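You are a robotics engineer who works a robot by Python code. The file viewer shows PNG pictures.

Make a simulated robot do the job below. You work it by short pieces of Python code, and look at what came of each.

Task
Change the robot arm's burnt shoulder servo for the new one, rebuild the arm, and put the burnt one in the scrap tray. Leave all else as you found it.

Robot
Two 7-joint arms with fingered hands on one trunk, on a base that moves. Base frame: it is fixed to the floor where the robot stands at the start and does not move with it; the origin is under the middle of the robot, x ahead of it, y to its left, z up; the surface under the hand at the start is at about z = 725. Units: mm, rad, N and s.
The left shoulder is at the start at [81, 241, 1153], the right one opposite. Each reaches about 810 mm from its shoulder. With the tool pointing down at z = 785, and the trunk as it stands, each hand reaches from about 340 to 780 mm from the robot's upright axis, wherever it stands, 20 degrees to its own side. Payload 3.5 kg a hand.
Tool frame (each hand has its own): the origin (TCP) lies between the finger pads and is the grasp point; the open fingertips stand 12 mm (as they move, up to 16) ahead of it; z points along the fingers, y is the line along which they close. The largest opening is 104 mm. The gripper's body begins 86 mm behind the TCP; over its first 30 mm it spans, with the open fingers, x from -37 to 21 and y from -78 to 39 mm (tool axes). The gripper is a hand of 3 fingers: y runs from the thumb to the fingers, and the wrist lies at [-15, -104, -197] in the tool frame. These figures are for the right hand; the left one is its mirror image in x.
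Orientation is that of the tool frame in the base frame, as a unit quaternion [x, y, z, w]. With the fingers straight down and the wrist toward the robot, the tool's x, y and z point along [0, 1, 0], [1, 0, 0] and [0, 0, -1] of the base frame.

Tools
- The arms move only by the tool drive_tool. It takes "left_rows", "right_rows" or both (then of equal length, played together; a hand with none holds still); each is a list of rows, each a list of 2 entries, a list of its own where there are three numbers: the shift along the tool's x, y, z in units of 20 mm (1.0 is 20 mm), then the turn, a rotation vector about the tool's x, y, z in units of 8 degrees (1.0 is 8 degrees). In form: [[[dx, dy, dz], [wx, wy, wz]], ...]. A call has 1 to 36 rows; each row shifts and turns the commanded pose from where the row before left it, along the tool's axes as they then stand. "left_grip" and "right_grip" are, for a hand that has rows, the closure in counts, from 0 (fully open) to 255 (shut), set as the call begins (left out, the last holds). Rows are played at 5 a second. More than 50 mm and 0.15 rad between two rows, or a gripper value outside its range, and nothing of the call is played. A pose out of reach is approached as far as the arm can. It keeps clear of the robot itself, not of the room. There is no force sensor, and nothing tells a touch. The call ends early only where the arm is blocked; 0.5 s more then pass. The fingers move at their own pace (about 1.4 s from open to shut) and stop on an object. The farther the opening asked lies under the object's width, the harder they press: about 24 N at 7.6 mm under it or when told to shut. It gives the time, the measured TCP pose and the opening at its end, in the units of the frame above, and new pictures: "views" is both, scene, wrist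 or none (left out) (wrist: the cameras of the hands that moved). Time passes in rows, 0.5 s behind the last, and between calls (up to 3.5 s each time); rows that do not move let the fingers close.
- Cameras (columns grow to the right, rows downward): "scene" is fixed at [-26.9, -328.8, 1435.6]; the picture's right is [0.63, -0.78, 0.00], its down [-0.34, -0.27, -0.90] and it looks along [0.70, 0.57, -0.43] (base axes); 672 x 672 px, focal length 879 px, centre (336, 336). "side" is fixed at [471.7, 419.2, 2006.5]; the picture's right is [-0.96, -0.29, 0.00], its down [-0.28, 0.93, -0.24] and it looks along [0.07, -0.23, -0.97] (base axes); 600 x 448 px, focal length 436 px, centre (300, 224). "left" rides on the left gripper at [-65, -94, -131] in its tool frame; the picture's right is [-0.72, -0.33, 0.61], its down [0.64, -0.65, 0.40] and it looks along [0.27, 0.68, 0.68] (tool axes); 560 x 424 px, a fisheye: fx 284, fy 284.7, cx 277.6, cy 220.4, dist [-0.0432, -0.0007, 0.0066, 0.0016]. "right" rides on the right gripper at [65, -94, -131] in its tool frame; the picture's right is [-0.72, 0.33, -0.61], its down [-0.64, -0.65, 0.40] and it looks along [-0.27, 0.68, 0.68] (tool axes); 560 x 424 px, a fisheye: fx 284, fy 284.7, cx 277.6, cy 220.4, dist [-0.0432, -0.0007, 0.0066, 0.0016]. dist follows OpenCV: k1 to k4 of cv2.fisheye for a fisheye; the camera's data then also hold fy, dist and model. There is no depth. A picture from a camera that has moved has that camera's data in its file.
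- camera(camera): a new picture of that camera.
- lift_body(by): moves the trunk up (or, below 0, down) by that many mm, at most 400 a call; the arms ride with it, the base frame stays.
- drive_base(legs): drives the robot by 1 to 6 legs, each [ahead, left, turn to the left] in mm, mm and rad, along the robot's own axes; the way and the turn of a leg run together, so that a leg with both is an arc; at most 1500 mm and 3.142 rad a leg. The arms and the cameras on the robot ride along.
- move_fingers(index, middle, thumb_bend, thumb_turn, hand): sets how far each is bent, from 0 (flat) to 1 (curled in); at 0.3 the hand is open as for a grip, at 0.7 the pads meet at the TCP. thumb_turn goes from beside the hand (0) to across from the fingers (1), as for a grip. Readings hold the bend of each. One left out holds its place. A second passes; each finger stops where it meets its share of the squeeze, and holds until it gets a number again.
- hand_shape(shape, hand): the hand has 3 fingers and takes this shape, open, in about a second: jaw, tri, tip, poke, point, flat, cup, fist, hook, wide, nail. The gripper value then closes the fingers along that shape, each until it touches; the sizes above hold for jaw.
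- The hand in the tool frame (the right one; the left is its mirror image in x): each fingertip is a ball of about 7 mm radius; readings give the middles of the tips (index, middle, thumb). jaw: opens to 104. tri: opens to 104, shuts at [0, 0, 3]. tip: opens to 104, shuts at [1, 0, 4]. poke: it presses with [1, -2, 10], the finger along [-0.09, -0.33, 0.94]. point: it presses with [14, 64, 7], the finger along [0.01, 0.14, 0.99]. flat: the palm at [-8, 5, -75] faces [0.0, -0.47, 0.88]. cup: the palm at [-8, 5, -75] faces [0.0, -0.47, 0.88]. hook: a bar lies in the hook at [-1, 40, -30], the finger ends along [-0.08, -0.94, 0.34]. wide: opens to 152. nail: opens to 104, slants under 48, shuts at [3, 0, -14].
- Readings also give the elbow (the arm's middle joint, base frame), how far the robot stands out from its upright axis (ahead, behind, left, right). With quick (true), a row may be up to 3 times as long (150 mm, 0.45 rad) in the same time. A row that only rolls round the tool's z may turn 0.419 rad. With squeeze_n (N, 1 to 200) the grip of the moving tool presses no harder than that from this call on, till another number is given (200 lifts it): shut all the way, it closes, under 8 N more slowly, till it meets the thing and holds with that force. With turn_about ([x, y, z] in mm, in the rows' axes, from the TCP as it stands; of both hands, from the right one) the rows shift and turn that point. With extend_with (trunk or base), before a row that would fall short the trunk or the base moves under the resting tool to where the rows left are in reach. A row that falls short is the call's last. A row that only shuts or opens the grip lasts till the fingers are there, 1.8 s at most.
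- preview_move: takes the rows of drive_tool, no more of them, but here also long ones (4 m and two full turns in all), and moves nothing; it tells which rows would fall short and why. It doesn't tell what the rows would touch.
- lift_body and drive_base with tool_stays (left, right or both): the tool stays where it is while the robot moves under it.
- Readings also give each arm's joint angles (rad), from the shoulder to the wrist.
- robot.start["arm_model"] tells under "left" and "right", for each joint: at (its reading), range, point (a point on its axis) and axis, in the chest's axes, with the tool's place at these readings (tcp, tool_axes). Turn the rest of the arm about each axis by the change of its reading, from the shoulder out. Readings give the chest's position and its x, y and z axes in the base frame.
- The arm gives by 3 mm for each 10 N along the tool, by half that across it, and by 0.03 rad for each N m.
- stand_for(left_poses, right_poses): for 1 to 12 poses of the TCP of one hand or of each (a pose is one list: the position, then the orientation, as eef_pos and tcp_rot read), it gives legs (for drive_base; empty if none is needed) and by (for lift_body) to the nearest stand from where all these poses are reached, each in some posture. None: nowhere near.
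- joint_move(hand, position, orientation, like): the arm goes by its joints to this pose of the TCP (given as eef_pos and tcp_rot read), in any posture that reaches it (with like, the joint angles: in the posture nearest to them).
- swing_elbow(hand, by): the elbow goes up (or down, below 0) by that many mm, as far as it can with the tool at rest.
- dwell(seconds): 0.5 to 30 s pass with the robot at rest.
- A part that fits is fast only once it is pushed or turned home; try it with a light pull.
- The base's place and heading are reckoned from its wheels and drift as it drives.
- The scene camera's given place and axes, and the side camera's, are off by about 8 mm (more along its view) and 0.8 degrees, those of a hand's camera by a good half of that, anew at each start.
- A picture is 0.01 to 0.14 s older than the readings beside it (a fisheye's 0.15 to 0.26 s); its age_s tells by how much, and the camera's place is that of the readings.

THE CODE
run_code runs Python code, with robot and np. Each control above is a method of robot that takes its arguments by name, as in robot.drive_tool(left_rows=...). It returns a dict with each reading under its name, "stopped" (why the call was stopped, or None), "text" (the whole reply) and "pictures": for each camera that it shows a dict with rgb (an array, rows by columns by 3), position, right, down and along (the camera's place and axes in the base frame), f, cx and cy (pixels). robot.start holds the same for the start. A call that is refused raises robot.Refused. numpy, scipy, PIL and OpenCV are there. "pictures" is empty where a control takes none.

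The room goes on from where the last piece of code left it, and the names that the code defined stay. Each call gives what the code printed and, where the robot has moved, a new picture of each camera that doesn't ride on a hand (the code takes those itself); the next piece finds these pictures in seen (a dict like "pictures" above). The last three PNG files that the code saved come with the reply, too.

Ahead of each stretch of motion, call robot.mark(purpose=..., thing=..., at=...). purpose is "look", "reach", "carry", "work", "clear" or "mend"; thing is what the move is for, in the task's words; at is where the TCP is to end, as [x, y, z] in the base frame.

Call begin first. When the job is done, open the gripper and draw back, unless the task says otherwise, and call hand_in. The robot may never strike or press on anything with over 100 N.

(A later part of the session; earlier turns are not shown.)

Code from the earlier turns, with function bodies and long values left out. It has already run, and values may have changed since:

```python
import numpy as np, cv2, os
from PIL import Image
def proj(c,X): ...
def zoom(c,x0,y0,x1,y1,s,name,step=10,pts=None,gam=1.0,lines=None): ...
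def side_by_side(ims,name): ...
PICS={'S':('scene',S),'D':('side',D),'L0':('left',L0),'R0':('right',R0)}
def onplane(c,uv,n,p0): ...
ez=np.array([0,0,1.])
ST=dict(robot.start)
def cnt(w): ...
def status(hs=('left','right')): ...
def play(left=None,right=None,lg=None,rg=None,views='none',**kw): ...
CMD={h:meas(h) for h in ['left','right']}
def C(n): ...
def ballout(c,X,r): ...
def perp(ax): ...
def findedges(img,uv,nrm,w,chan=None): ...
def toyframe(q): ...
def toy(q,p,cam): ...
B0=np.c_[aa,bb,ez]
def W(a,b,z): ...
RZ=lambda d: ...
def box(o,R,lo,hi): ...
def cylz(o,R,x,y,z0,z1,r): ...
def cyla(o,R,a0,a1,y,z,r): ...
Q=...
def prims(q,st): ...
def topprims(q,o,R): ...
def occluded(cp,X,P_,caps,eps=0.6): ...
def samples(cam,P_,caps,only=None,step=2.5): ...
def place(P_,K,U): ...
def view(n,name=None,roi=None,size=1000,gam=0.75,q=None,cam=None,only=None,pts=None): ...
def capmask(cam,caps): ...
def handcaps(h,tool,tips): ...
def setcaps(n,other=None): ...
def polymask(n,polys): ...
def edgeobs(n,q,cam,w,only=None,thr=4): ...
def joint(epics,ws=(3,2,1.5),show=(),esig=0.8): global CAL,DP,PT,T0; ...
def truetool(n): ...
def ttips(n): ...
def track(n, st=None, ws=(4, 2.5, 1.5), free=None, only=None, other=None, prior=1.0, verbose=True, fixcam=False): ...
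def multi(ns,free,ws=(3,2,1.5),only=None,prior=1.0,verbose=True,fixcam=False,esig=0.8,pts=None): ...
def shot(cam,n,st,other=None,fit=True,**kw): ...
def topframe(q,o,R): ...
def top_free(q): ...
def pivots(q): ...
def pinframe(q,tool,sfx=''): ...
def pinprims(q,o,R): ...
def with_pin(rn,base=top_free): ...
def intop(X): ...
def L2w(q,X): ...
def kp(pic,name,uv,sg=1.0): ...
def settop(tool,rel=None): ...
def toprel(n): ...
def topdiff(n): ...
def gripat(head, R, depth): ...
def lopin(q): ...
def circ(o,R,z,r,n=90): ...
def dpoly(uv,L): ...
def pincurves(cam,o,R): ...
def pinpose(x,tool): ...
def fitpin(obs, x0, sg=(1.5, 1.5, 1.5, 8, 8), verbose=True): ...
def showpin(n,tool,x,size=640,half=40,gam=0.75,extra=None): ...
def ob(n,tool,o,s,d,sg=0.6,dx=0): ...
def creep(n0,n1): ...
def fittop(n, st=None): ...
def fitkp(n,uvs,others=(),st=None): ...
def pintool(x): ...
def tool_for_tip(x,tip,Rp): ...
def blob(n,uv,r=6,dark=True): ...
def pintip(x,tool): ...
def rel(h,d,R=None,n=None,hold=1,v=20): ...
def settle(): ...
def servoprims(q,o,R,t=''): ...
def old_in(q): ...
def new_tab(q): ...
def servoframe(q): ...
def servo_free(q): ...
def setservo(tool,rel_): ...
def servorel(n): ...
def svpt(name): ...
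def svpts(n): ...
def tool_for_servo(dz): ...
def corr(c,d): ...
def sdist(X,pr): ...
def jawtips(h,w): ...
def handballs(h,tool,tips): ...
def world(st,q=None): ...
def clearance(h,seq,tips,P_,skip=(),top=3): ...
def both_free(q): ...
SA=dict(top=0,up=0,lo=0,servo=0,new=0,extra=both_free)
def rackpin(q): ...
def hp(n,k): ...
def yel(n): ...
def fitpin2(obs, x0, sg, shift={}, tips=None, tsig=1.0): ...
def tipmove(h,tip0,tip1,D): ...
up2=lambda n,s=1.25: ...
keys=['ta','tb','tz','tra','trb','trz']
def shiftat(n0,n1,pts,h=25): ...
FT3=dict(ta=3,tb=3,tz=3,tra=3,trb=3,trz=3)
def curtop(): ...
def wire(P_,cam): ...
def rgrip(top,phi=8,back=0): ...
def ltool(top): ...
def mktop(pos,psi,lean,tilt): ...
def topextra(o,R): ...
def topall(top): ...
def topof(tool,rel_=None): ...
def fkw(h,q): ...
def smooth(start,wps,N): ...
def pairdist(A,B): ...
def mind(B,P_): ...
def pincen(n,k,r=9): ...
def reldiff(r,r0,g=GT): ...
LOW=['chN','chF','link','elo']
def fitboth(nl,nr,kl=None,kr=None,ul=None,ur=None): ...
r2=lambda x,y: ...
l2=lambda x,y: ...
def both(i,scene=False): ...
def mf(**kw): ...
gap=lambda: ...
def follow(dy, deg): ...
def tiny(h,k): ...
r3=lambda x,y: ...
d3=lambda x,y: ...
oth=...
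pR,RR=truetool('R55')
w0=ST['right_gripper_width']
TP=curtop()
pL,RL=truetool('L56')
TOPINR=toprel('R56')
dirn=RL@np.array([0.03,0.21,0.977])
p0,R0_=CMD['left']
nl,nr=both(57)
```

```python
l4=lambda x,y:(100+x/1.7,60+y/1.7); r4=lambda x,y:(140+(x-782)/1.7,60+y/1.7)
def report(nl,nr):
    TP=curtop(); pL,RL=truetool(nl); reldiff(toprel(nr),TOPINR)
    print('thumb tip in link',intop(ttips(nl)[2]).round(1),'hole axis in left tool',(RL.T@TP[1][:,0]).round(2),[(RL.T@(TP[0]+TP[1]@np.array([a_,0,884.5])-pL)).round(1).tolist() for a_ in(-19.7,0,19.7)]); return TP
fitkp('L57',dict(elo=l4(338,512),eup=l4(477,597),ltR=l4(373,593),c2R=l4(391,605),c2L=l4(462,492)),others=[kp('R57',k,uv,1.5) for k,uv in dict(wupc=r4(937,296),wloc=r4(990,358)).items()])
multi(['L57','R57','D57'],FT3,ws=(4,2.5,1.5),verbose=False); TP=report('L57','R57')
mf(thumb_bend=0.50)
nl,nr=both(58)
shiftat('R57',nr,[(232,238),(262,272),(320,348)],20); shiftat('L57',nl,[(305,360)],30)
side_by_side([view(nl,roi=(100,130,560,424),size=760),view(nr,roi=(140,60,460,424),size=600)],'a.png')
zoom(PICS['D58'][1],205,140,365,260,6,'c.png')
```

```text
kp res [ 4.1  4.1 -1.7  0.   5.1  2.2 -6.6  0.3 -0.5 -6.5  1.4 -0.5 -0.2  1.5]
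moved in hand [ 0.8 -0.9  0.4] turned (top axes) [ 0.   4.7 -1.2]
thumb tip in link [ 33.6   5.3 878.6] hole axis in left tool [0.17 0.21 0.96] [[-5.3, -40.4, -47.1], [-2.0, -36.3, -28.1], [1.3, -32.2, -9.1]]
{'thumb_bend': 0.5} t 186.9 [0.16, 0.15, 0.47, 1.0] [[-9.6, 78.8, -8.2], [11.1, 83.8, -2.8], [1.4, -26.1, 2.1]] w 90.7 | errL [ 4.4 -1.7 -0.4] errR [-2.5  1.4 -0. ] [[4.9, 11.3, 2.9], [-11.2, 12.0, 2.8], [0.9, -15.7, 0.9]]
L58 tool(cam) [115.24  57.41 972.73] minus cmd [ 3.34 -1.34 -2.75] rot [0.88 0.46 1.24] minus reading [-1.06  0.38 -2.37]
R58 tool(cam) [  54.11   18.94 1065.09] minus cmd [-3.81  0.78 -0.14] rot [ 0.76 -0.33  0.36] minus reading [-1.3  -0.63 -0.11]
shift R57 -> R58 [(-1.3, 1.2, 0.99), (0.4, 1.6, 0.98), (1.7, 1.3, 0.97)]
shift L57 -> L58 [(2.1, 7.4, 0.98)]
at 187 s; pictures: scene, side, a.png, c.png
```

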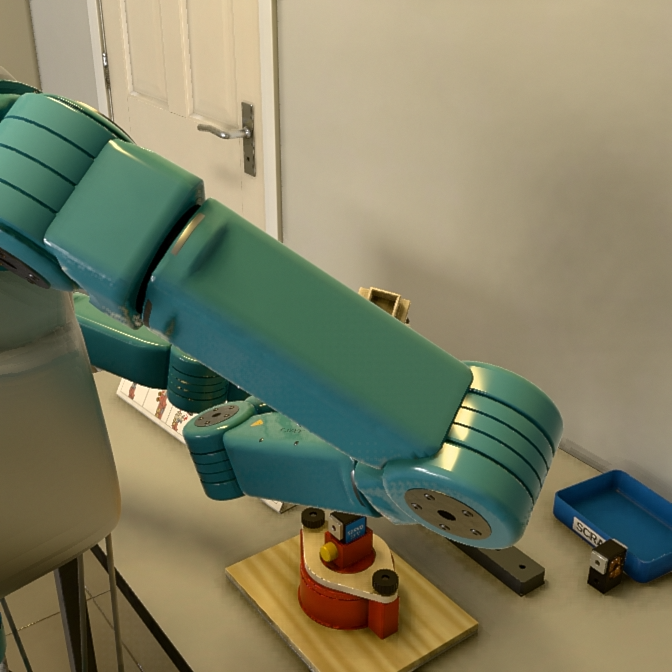

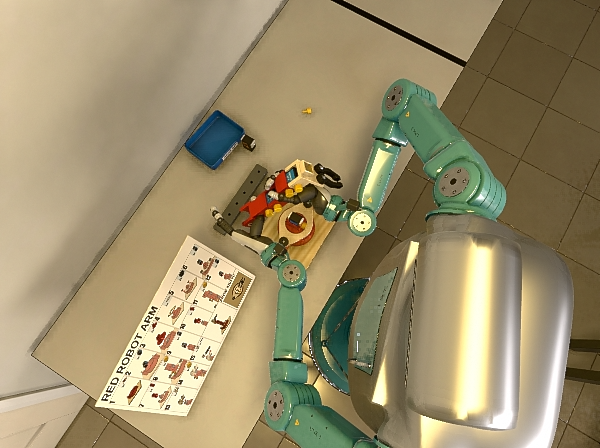

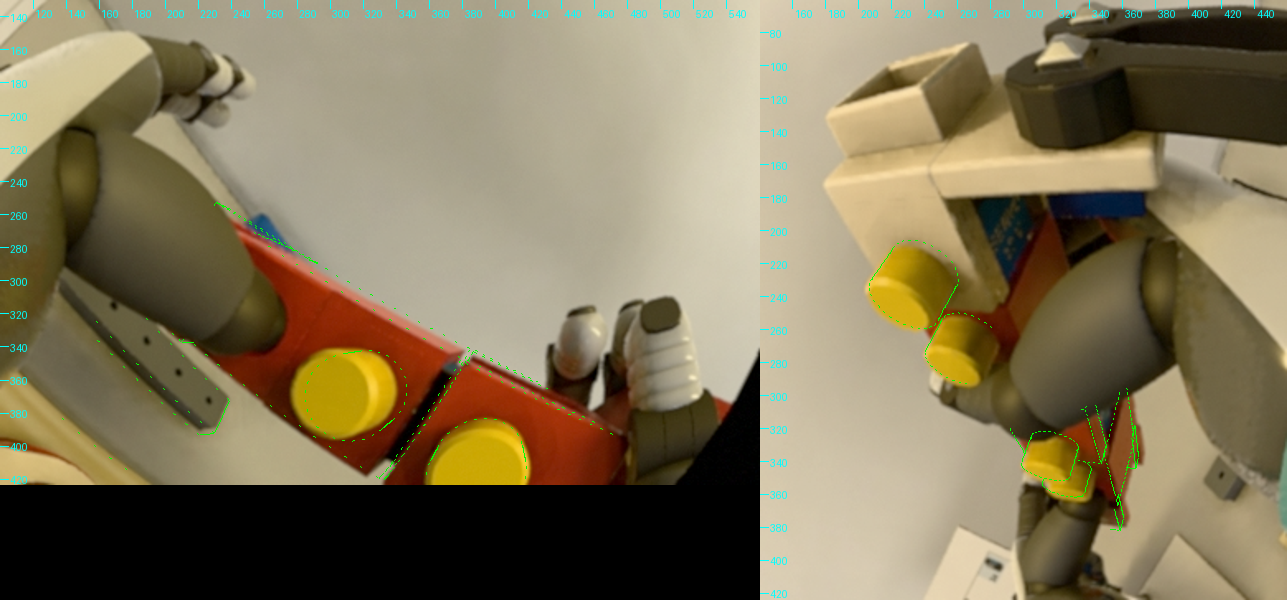

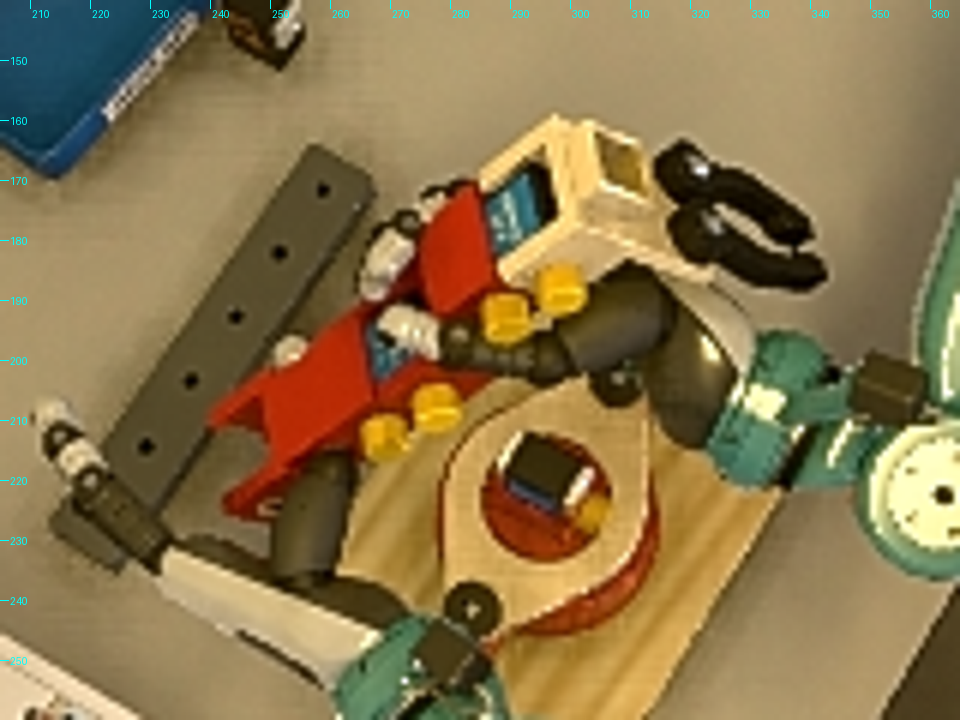

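```python
p0,R0_=CMD['left']; play(left=[(p0+dirn*4,R0_),(p0+dirn*8,R0_),(p0+dirn*10,R0_)]); status(['right'])
nl,nr=both(59); QS={k:Q[k] for k in keys}
Q.update(ta=-7.99,tb=115.62,tz=49.52,tra=-52.01,trb=4.97,trz=-10.70); print('parked tips in link',[intop(t).round(1).tolist() for t in ttips('L32')])
Q.update(ta=0,tb=0,tz=0,tra=0,trb=0,trz=0)
ims=[]
for n in('L0','L1','R0','R1','S','S1'):
    try:
        uv=proj(C(n),L2w(Q,(-19.7,0,884.5)))[0]; d=np.linalg.norm(C(n)['position']-L2w(Q,(0,0,884.5))); h=max(14,int(32*C(n)['f']/d))
        ring=proj(C(n),[L2w(Q,(-19.7,7*np.cos(t),884.5+7*np.sin(t))) for t in np.linspace(0,6.3,30)])
        ims.append(zoom(C(n),uv[0]-h,uv[1]-h,uv[0]+h,uv[1]+h,230/h,None,gam=0.6,lines=[ring]))
    except Exception as e: print(n,e)
side_by_side(ims[:3],'a.png'); side_by_side(ims[3:],'b.png'); Q.update(QS)
side_by_side([zoom(PICS[nl][1],100,60,560,424,1.7,None,step=20),zoom(PICS[nr][1],140,60,460,424,1.7,None,step=20)],'c.png')
```

```text
t 187.9 stopped None
left loc [121.19  53.64 972.2 ] err(loc) [ 2.15  1.86 -2.69] rot err deg [0.55 0.04 0.8 ] w 93.6 tips [[-9.6, 78.8, -8.2], [11.1, 83.8, -2.8], [1.7, -28.9, 0.5]] q [0.737, -0.035, -1.47, 1.25, 2.264, 0.726, 0.302] el [-230.  380. 1048.]
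right loc [  54.23   17.31 1065.8 ] err(loc) [-3.69 -0.85  0.57] rot err deg [ 0.53 -0.59  0.22] w 19.9 tips [[4.9, 11.3, 2.9], [-10.1, 11.5, 2.4], [-0.8, -14.8, 1.8]] q [0.785, 0.965, -1.803, 2.224, -1.1, -1.684, -2.466] el [-118. -285. 1134.]
L59 tool(cam) [119.49  52.76 972.94] minus cmd [ 0.45  0.98 -1.95] rot [0.58 0.11 0.8 ] minus reading [-1.7  -0.88  0.74]
R59 tool(cam) [  55.6    16.62 1064.82] minus cmd [-2.32 -1.54 -0.41] rot [ 0.57 -0.41  0.13] minus reading [ 1.37 -0.69 -0.98]
parked tips in link [[18.0, -2.3, 887.6], [19.9, 12.0, 880.7], [-14.2, -1.4, 886.2]]
at 188 s; pictures: scene, side, a.png, b.png, c.png
```

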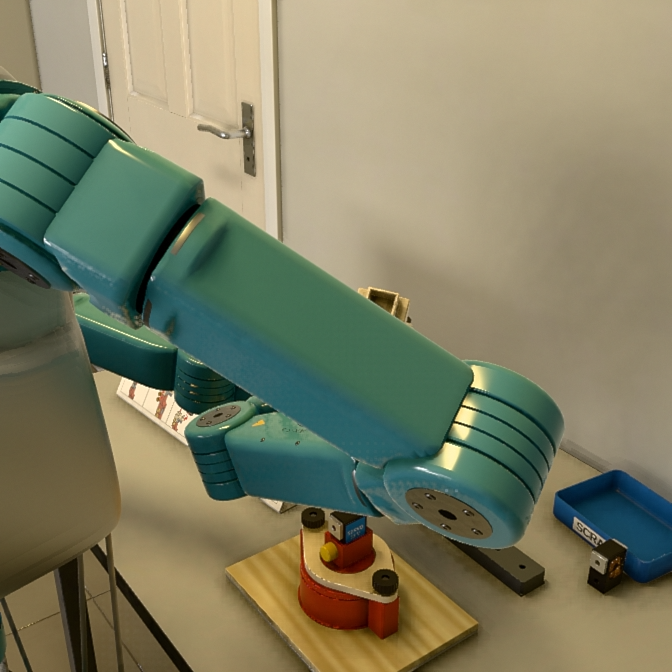

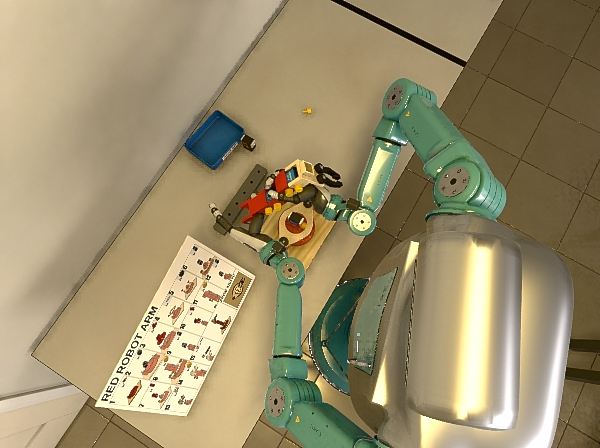

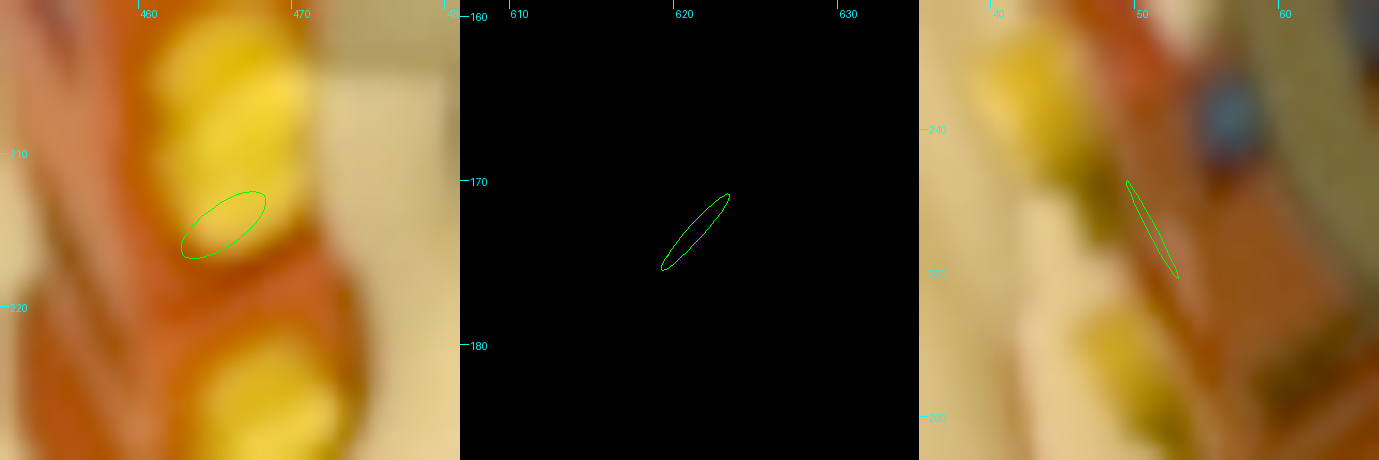

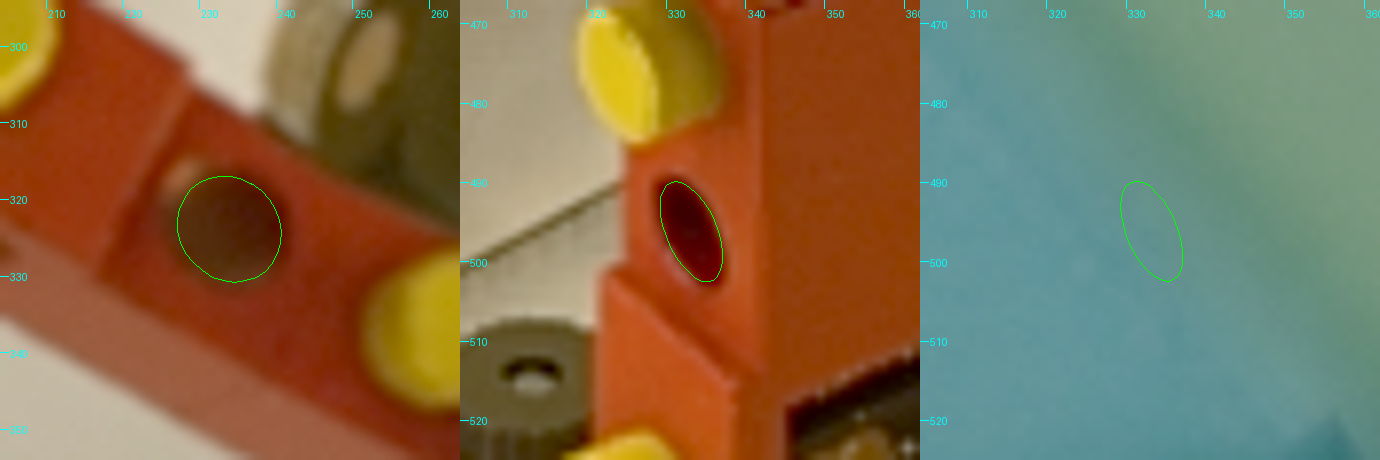

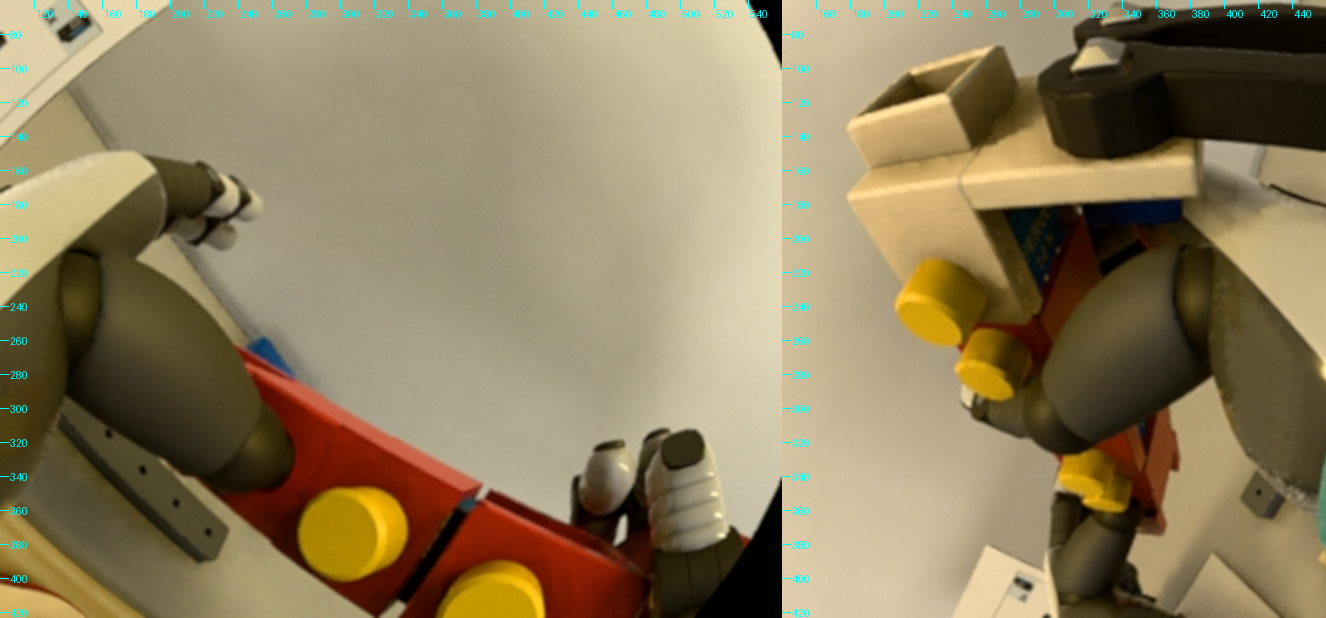

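```python
LAST={}
Q.update(QS)
fitkp('L59',dict(elo=l4(340,538),eup=l4(483,617),ltL=l4(455,505),c2L=l4(476,506)),others=[kp('R59',k,uv,1.5) for k,uv in dict(wupc=r4(938,300),wloc=r4(992,363)).items()])
multi(['L59','R59','D59'],FT3,ws=(4,2.5,1.5),verbose=False); TP=report('L59','R59'); LAST['upper']={k:Q[k] for k in keys}
multi(['L59','R59','D59'],FT3,ws=(4,2.5,1.5),only=LOW,fixcam=True,verbose=False); TP=report('L59','R59'); LAST['lower']={k:Q[k] for k in keys}
pL,RL=truetool('L59'); cam=C('L59')
L=[ballout(cam,pL+RL@np.array([0,-39,-47.]),11.5)]
for a_ in(-19.7,19.7): L.append(proj(cam,[L2w(Q,(a_,7.7*np.cos(t),884+7.7*np.sin(t))) for t in np.linspace(0,6.3,30)]))
L.append(ballout(cam,ttips('L59')[2],7))
side_by_side([zoom(cam,190,260,330,400,5,None,gam=0.6,lines=L),view('L59',roi=(190,260,400,424),size=700,only=LOW)],'a.png')
p,R=truetool('R39'); zoom(C('R39'),210,270,340,370,8,'b.png',gam=0.6,lines=[ballout(C('R39'),p+R@np.array([0,-43,-48.]),11.5),ballout(C('R39'),ttips('R39')[2],7)])
zoom(PICS['L41'][1],420,230,560,424,4.5,'c.png',gam=0.7)
print('K in link',intop(pL+RL@np.array([0,-39,-47.])))
```

```text
kp res [ 1.7  0.7  2.3  0.4  3.4 -0.4 -6.5 -0.8  0.9  0.9  1.   1.1]
moved in hand [-2.2 -2.2 -3.3] turned (top axes) [-1.7  3.6 -7.8]
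thumb tip in link [ 30.9  12.6 880.4] hole axis in left tool [0.26 0.12 0.96] [[-2.7, -45.1, -49.0], [2.4, -42.7, -30.1], [7.4, -40.3, -11.2]]
moved in hand [-2.6  0.  -3.2] turned (top axes) [-0.4  4.7 -4.4]
thumb tip in link [ 30.9   8.8 881.5] hole axis in left tool [0.21 0.17 0.96] [[-3.0, -44.5, -48.3], [1.2, -41.1, -29.3], [5.4, -37.8, -10.4]]
K in link [-16.9    0.28 878.77]
at 188 s; pictures: a.png, b.png, c.png
```

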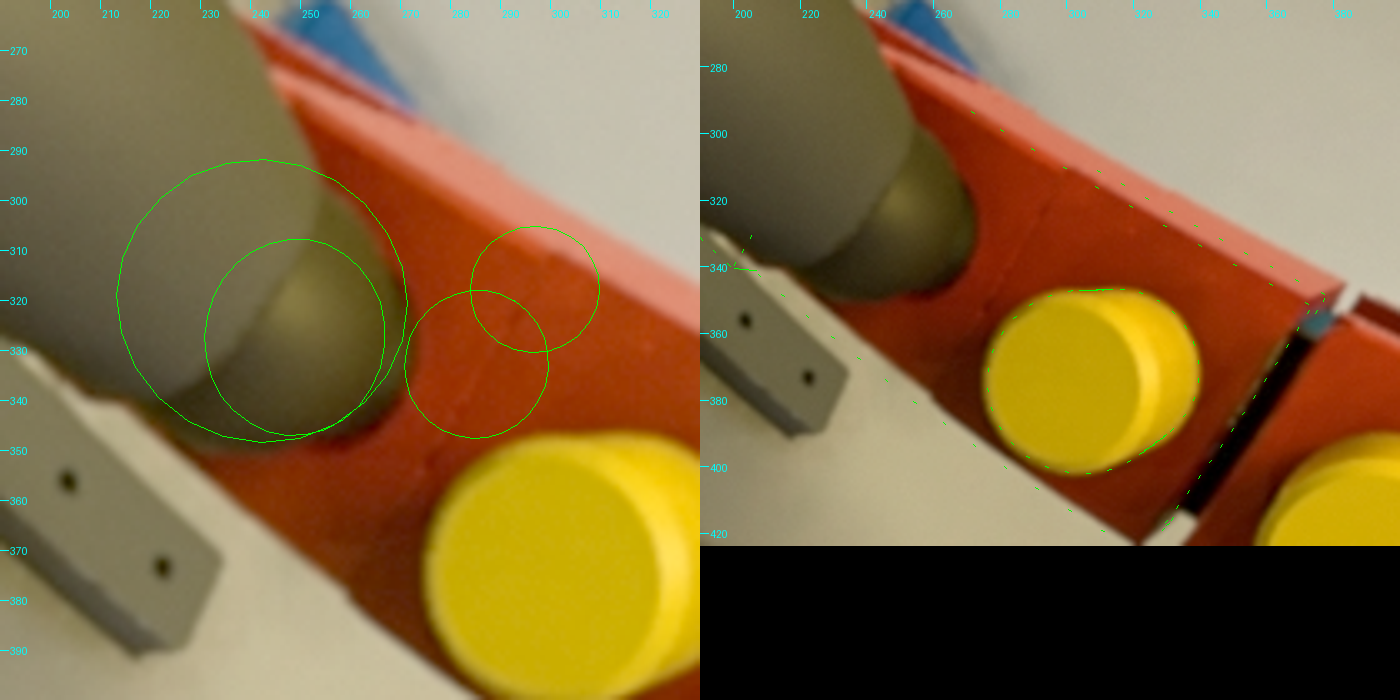

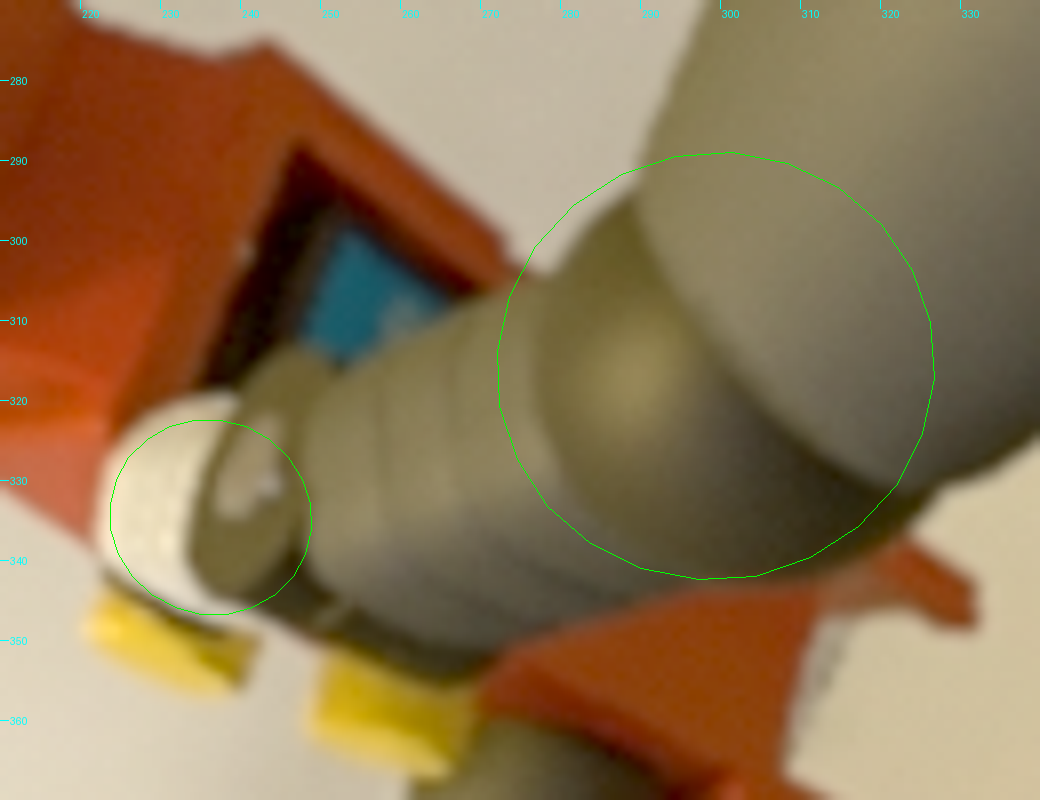

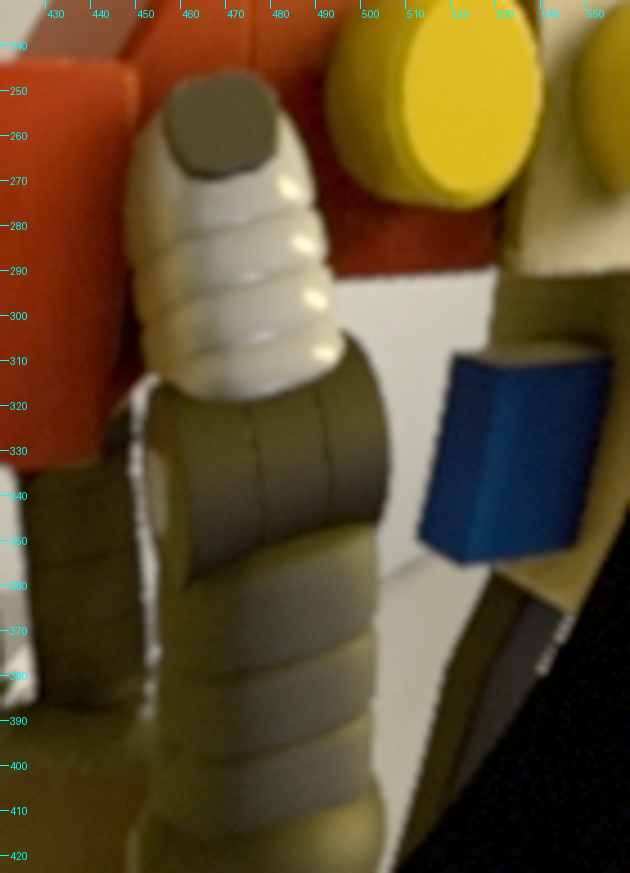

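```python
ns=[n for n in PICS if PICS[n][0]=='right']
print([(n,PICS[n][1]['tips'][2][1]) for n in ns])
sel=['R0','R39','R29','R31']
ims=[zoom(C(n),195,265,345,395,4.6,None,gam=0.6) for n in sel]
side_by_side(ims[:2],'a.png'); side_by_side(ims[2:],'b.png')
Image.fromarray(PICS['S'][1]['rgb']).resize((1008,1008),Image.BICUBIC).save('c.png')
```

```text
[('R0', -58.2), ('R1', -24.5), ('R2', -19.7), ('R3', -19.7), ('R4', -19.7), ('R5', -13.4), ('R6', -12.0), ('R7', -12.0), ('R8', -12.0), ('R9', 0.3), ('R10', 0.3), ('R11', -21.1), ('R12', -8.2), ('R13', -20.0), ('R14', -11.9), ('R15', -11.7), ('R16', -10.7), ('R17', -10.7), ('R18', -11.5), ('R19', -28.9), ('R20', -28.2), ('R21', -18.8), ('R22', -18.8), ('R23', -29.5), ('R24', -29.5), ('R25', -19.1), ('R26', -18.8), ('R27', -17.7), ('R28', -19.8), ('R29', -28.5), ('R30', -17.8), ('R31', -14.5), ('R32', -14.5), ('R33', -8.9), ('R34', -8.9), ('R36', -7.5), ('R38', -7.5), ('R39', -46.6), ('R40', -40.6), ('R41', -27.2), ('R42', -26.1), ('R43', -26.1), ('R44', -26.1), ('R45', -26.1), ('R46', -29.0), ('R47', -28.5), ('R48', -28.2), ('R49', -29.2), ('R50', -29.2), ('R51', -29.2), ('R52', -27.8), ('R53', -27.8), ('R54', -29.4), ('R55', -16.8), ('R56', -15.0), ('R57', -15.1), ('R58', -15.7), ('R59', -14.8)]
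at 188 s; pictures: a.png, b.png, c.png
```

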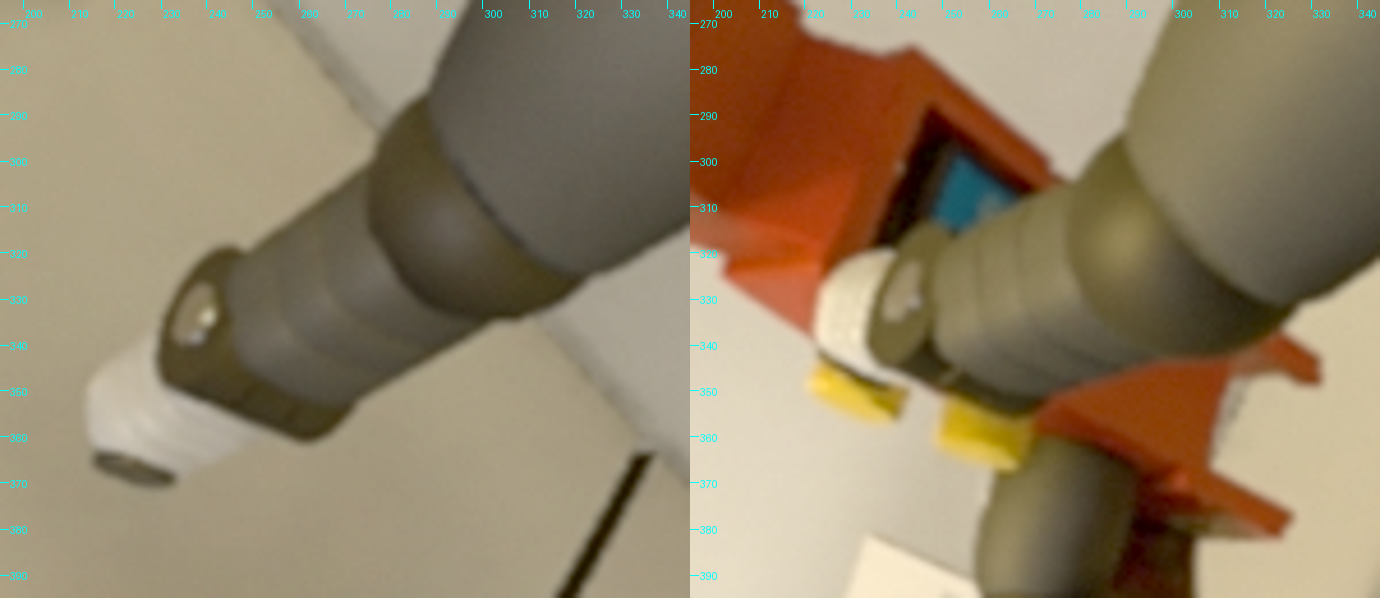

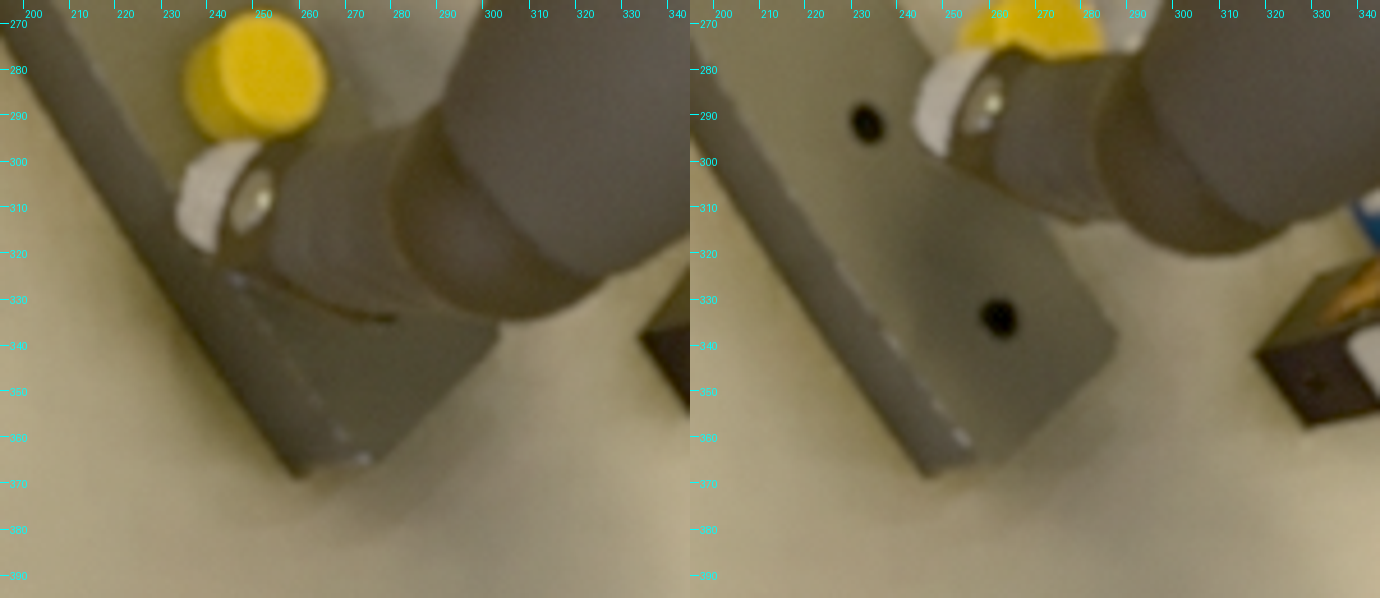

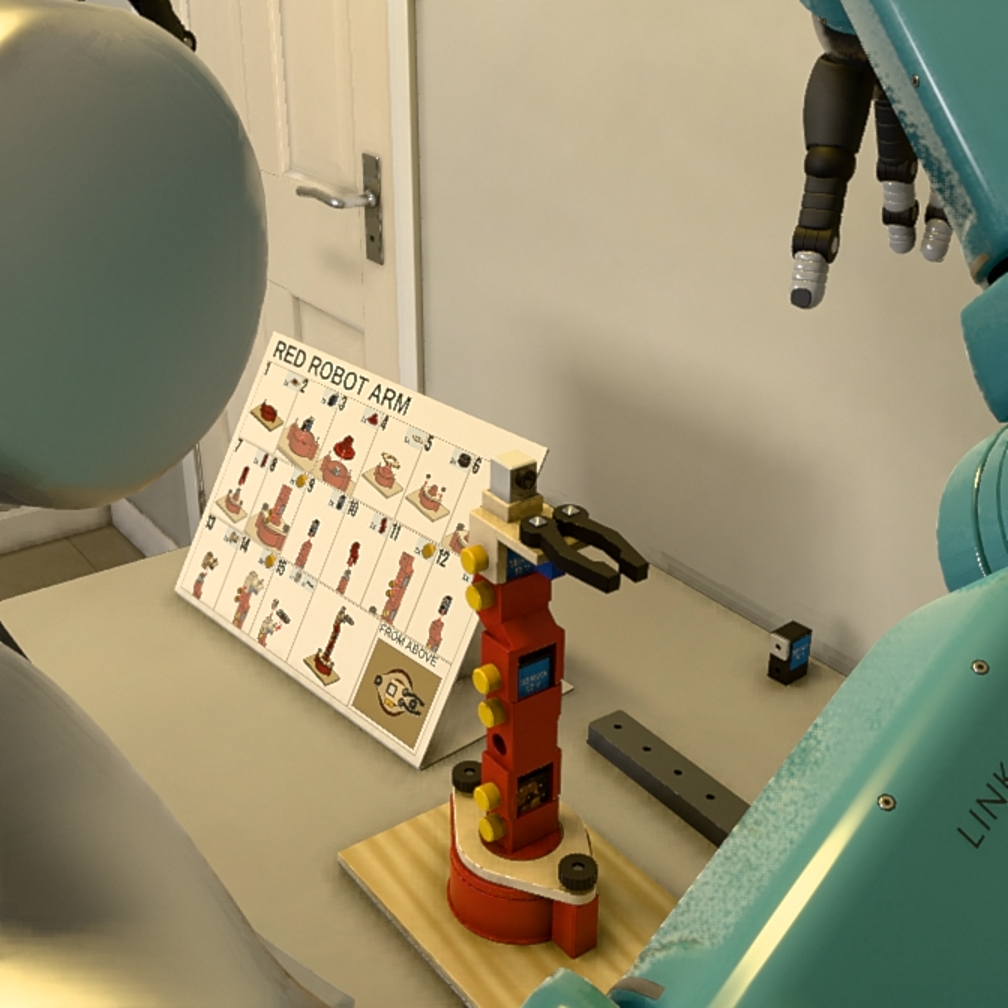

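```python
side_by_side([zoom(PICS[n][1],290,215,370,295,5.5,None,step=20) for n in('D35','D36','D38')],'a.png')
side_by_side([zoom(PICS['D32'][1],230,200,460,448,3,None,step=20),zoom(PICS['D59'][1],230,200,460,448,3,None,step=20)],'b.png')
shot('scene','S59',SA,fit=False)
side_by_side([zoom(PICS['S31'][1],0,400,336,672,2.05,None,step=50,gam=0.7),zoom(PICS['S59'][1],0,400,336,672,2.05,None,step=50,gam=0.7)],'c.png')
```

```text
at 188 s; pictures: a.png, b.png, c.png
```

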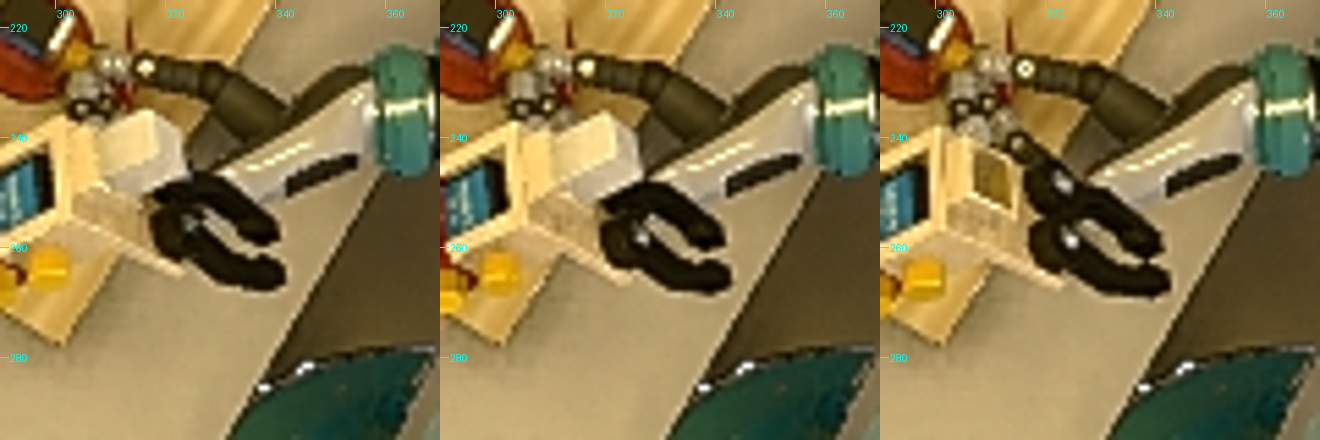

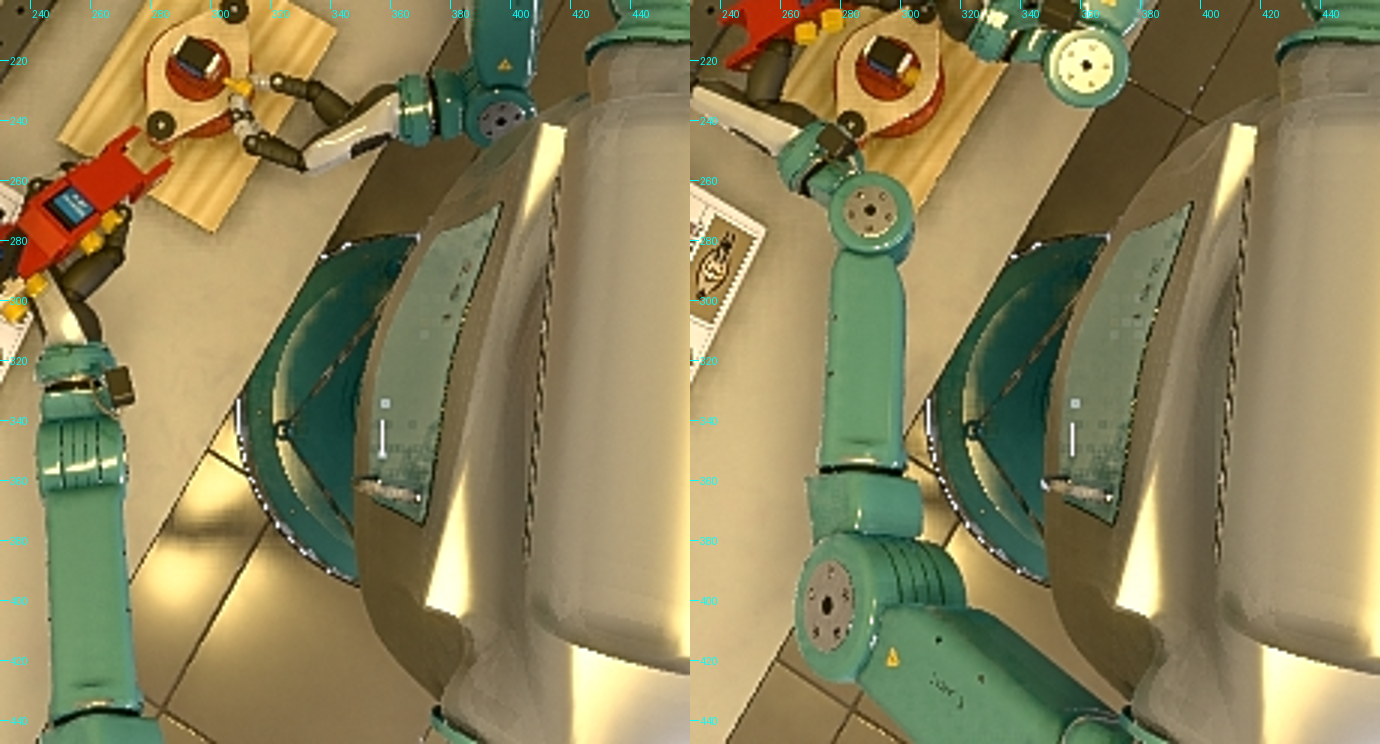

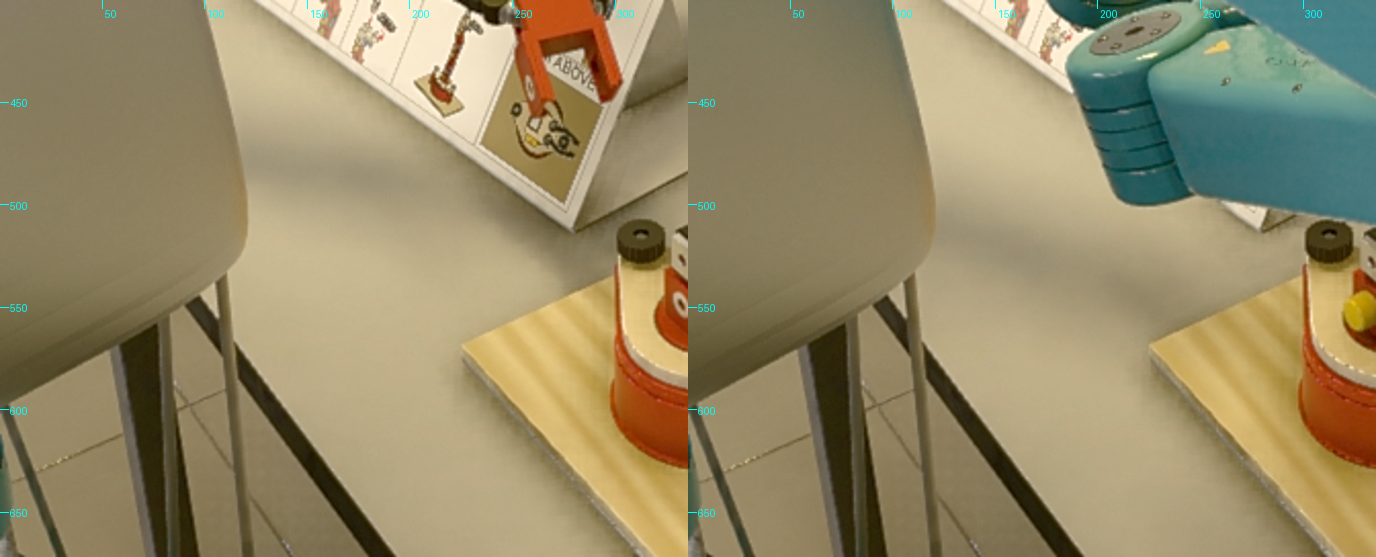

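```python
shot('side','D60',SA,fit=False)
side_by_side([zoom(PICS['D60'][1],330,0,600,250,3.2,None,step=20,gam=0.6),zoom(PICS['D60'][1],470,200,600,448,3.2,None,step=20,gam=0.6)],'a.png')
a_=cv2.GaussianBlur(PICS['D60'][1]['rgb'],(3,3),0).astype(int); 
ims=[]
for ref in('D32','D36'):
    b_=cv2.GaussianBlur(PICS[ref][1]['rgb'],(3,3),0).astype(int); ims.append(Image.fromarray(np.clip(np.abs(a_-b_)*4,0,255).astype(np.uint8)).resize((690,515)))
side_by_side(ims,'b.png')
side_by_side([up2('R36',1.25),up2('R38',1.25)],'c.png')
```

```text
at 188 s; pictures: a.png, b.png, c.png
```

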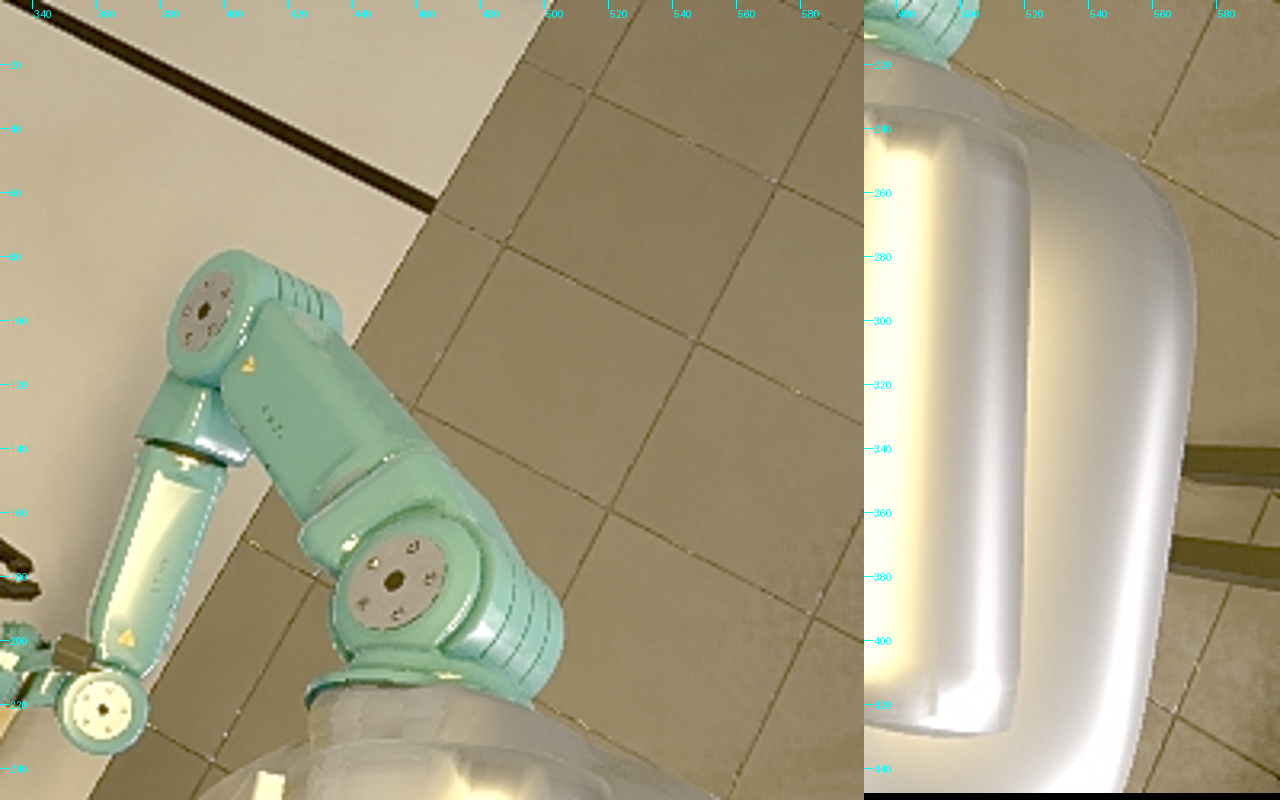

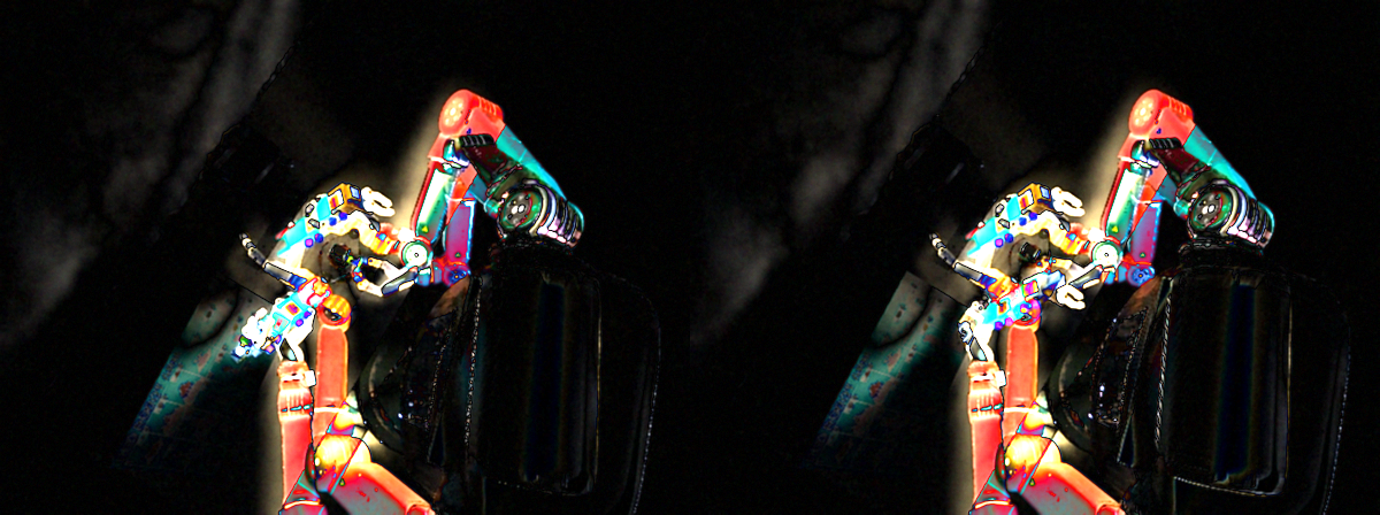

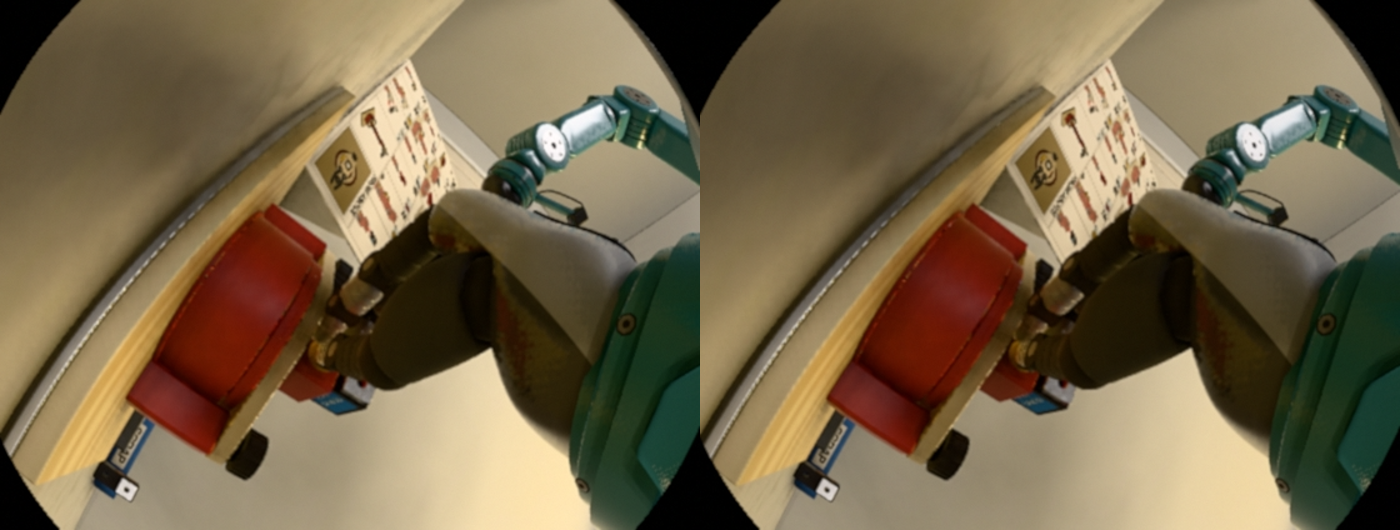

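```python
TH={}
for n,cap,kc in(('R0',(237.5,333),(296,309)),('R39',(240.5,328),(300,316)),('R29',(249.5,308.5),(303,309)),('R31',(258.5,287.5),(308,295))):
    p,R=truetool(n); cam=C(n); T=np.array(PICS[n][1]['tips'][2])
    J=R.T@(onplane(cam,np.array(cap),R[:,0],p+R[:,0]*9.5)-p); K=R.T@(onplane(cam,np.array(kc,float),R[:,0],p)-p)
    ang=lambda a,b:np.degrees(np.arctan2(b[1]-a[1],b[2]-a[2])); ln=lambda a,b:np.hypot(b[1]-a[1],b[2]-a[2])
    print(n,'K',K[1:].round(1),'J',J[1:].round(1),'T',T[1:],'KJ %.0f deg %.0f mm, JT %.0f deg %.0f mm'%(ang(K,J),ln(K,J),ang(J,T),ln(J,T))); TH[n]=(K,J,T)
```

```text
R0 K [-38.5 -43.8] J [-53.7 -19.6] T [-58.2   1.6] KJ -32 deg 29 mm, JT -12 deg 22 mm
R39 K [-43.1 -48.4] J [-50.9 -20.2] T [-46.6   2.8] KJ -15 deg 29 mm, JT 11 deg 23 mm
R29 K [-39.6 -48.8] J [-39.5 -20.1] T [-28.5   2.5] KJ 0 deg 29 mm, JT 26 deg 25 mm
R31 K [-32.3 -49. ] J [-26.1 -19.2] T [-14.5   3.3] KJ 12 deg 30 mm, JT 27 deg 25 mm
at 188 s; pictures: none, as the robot has not moved
```

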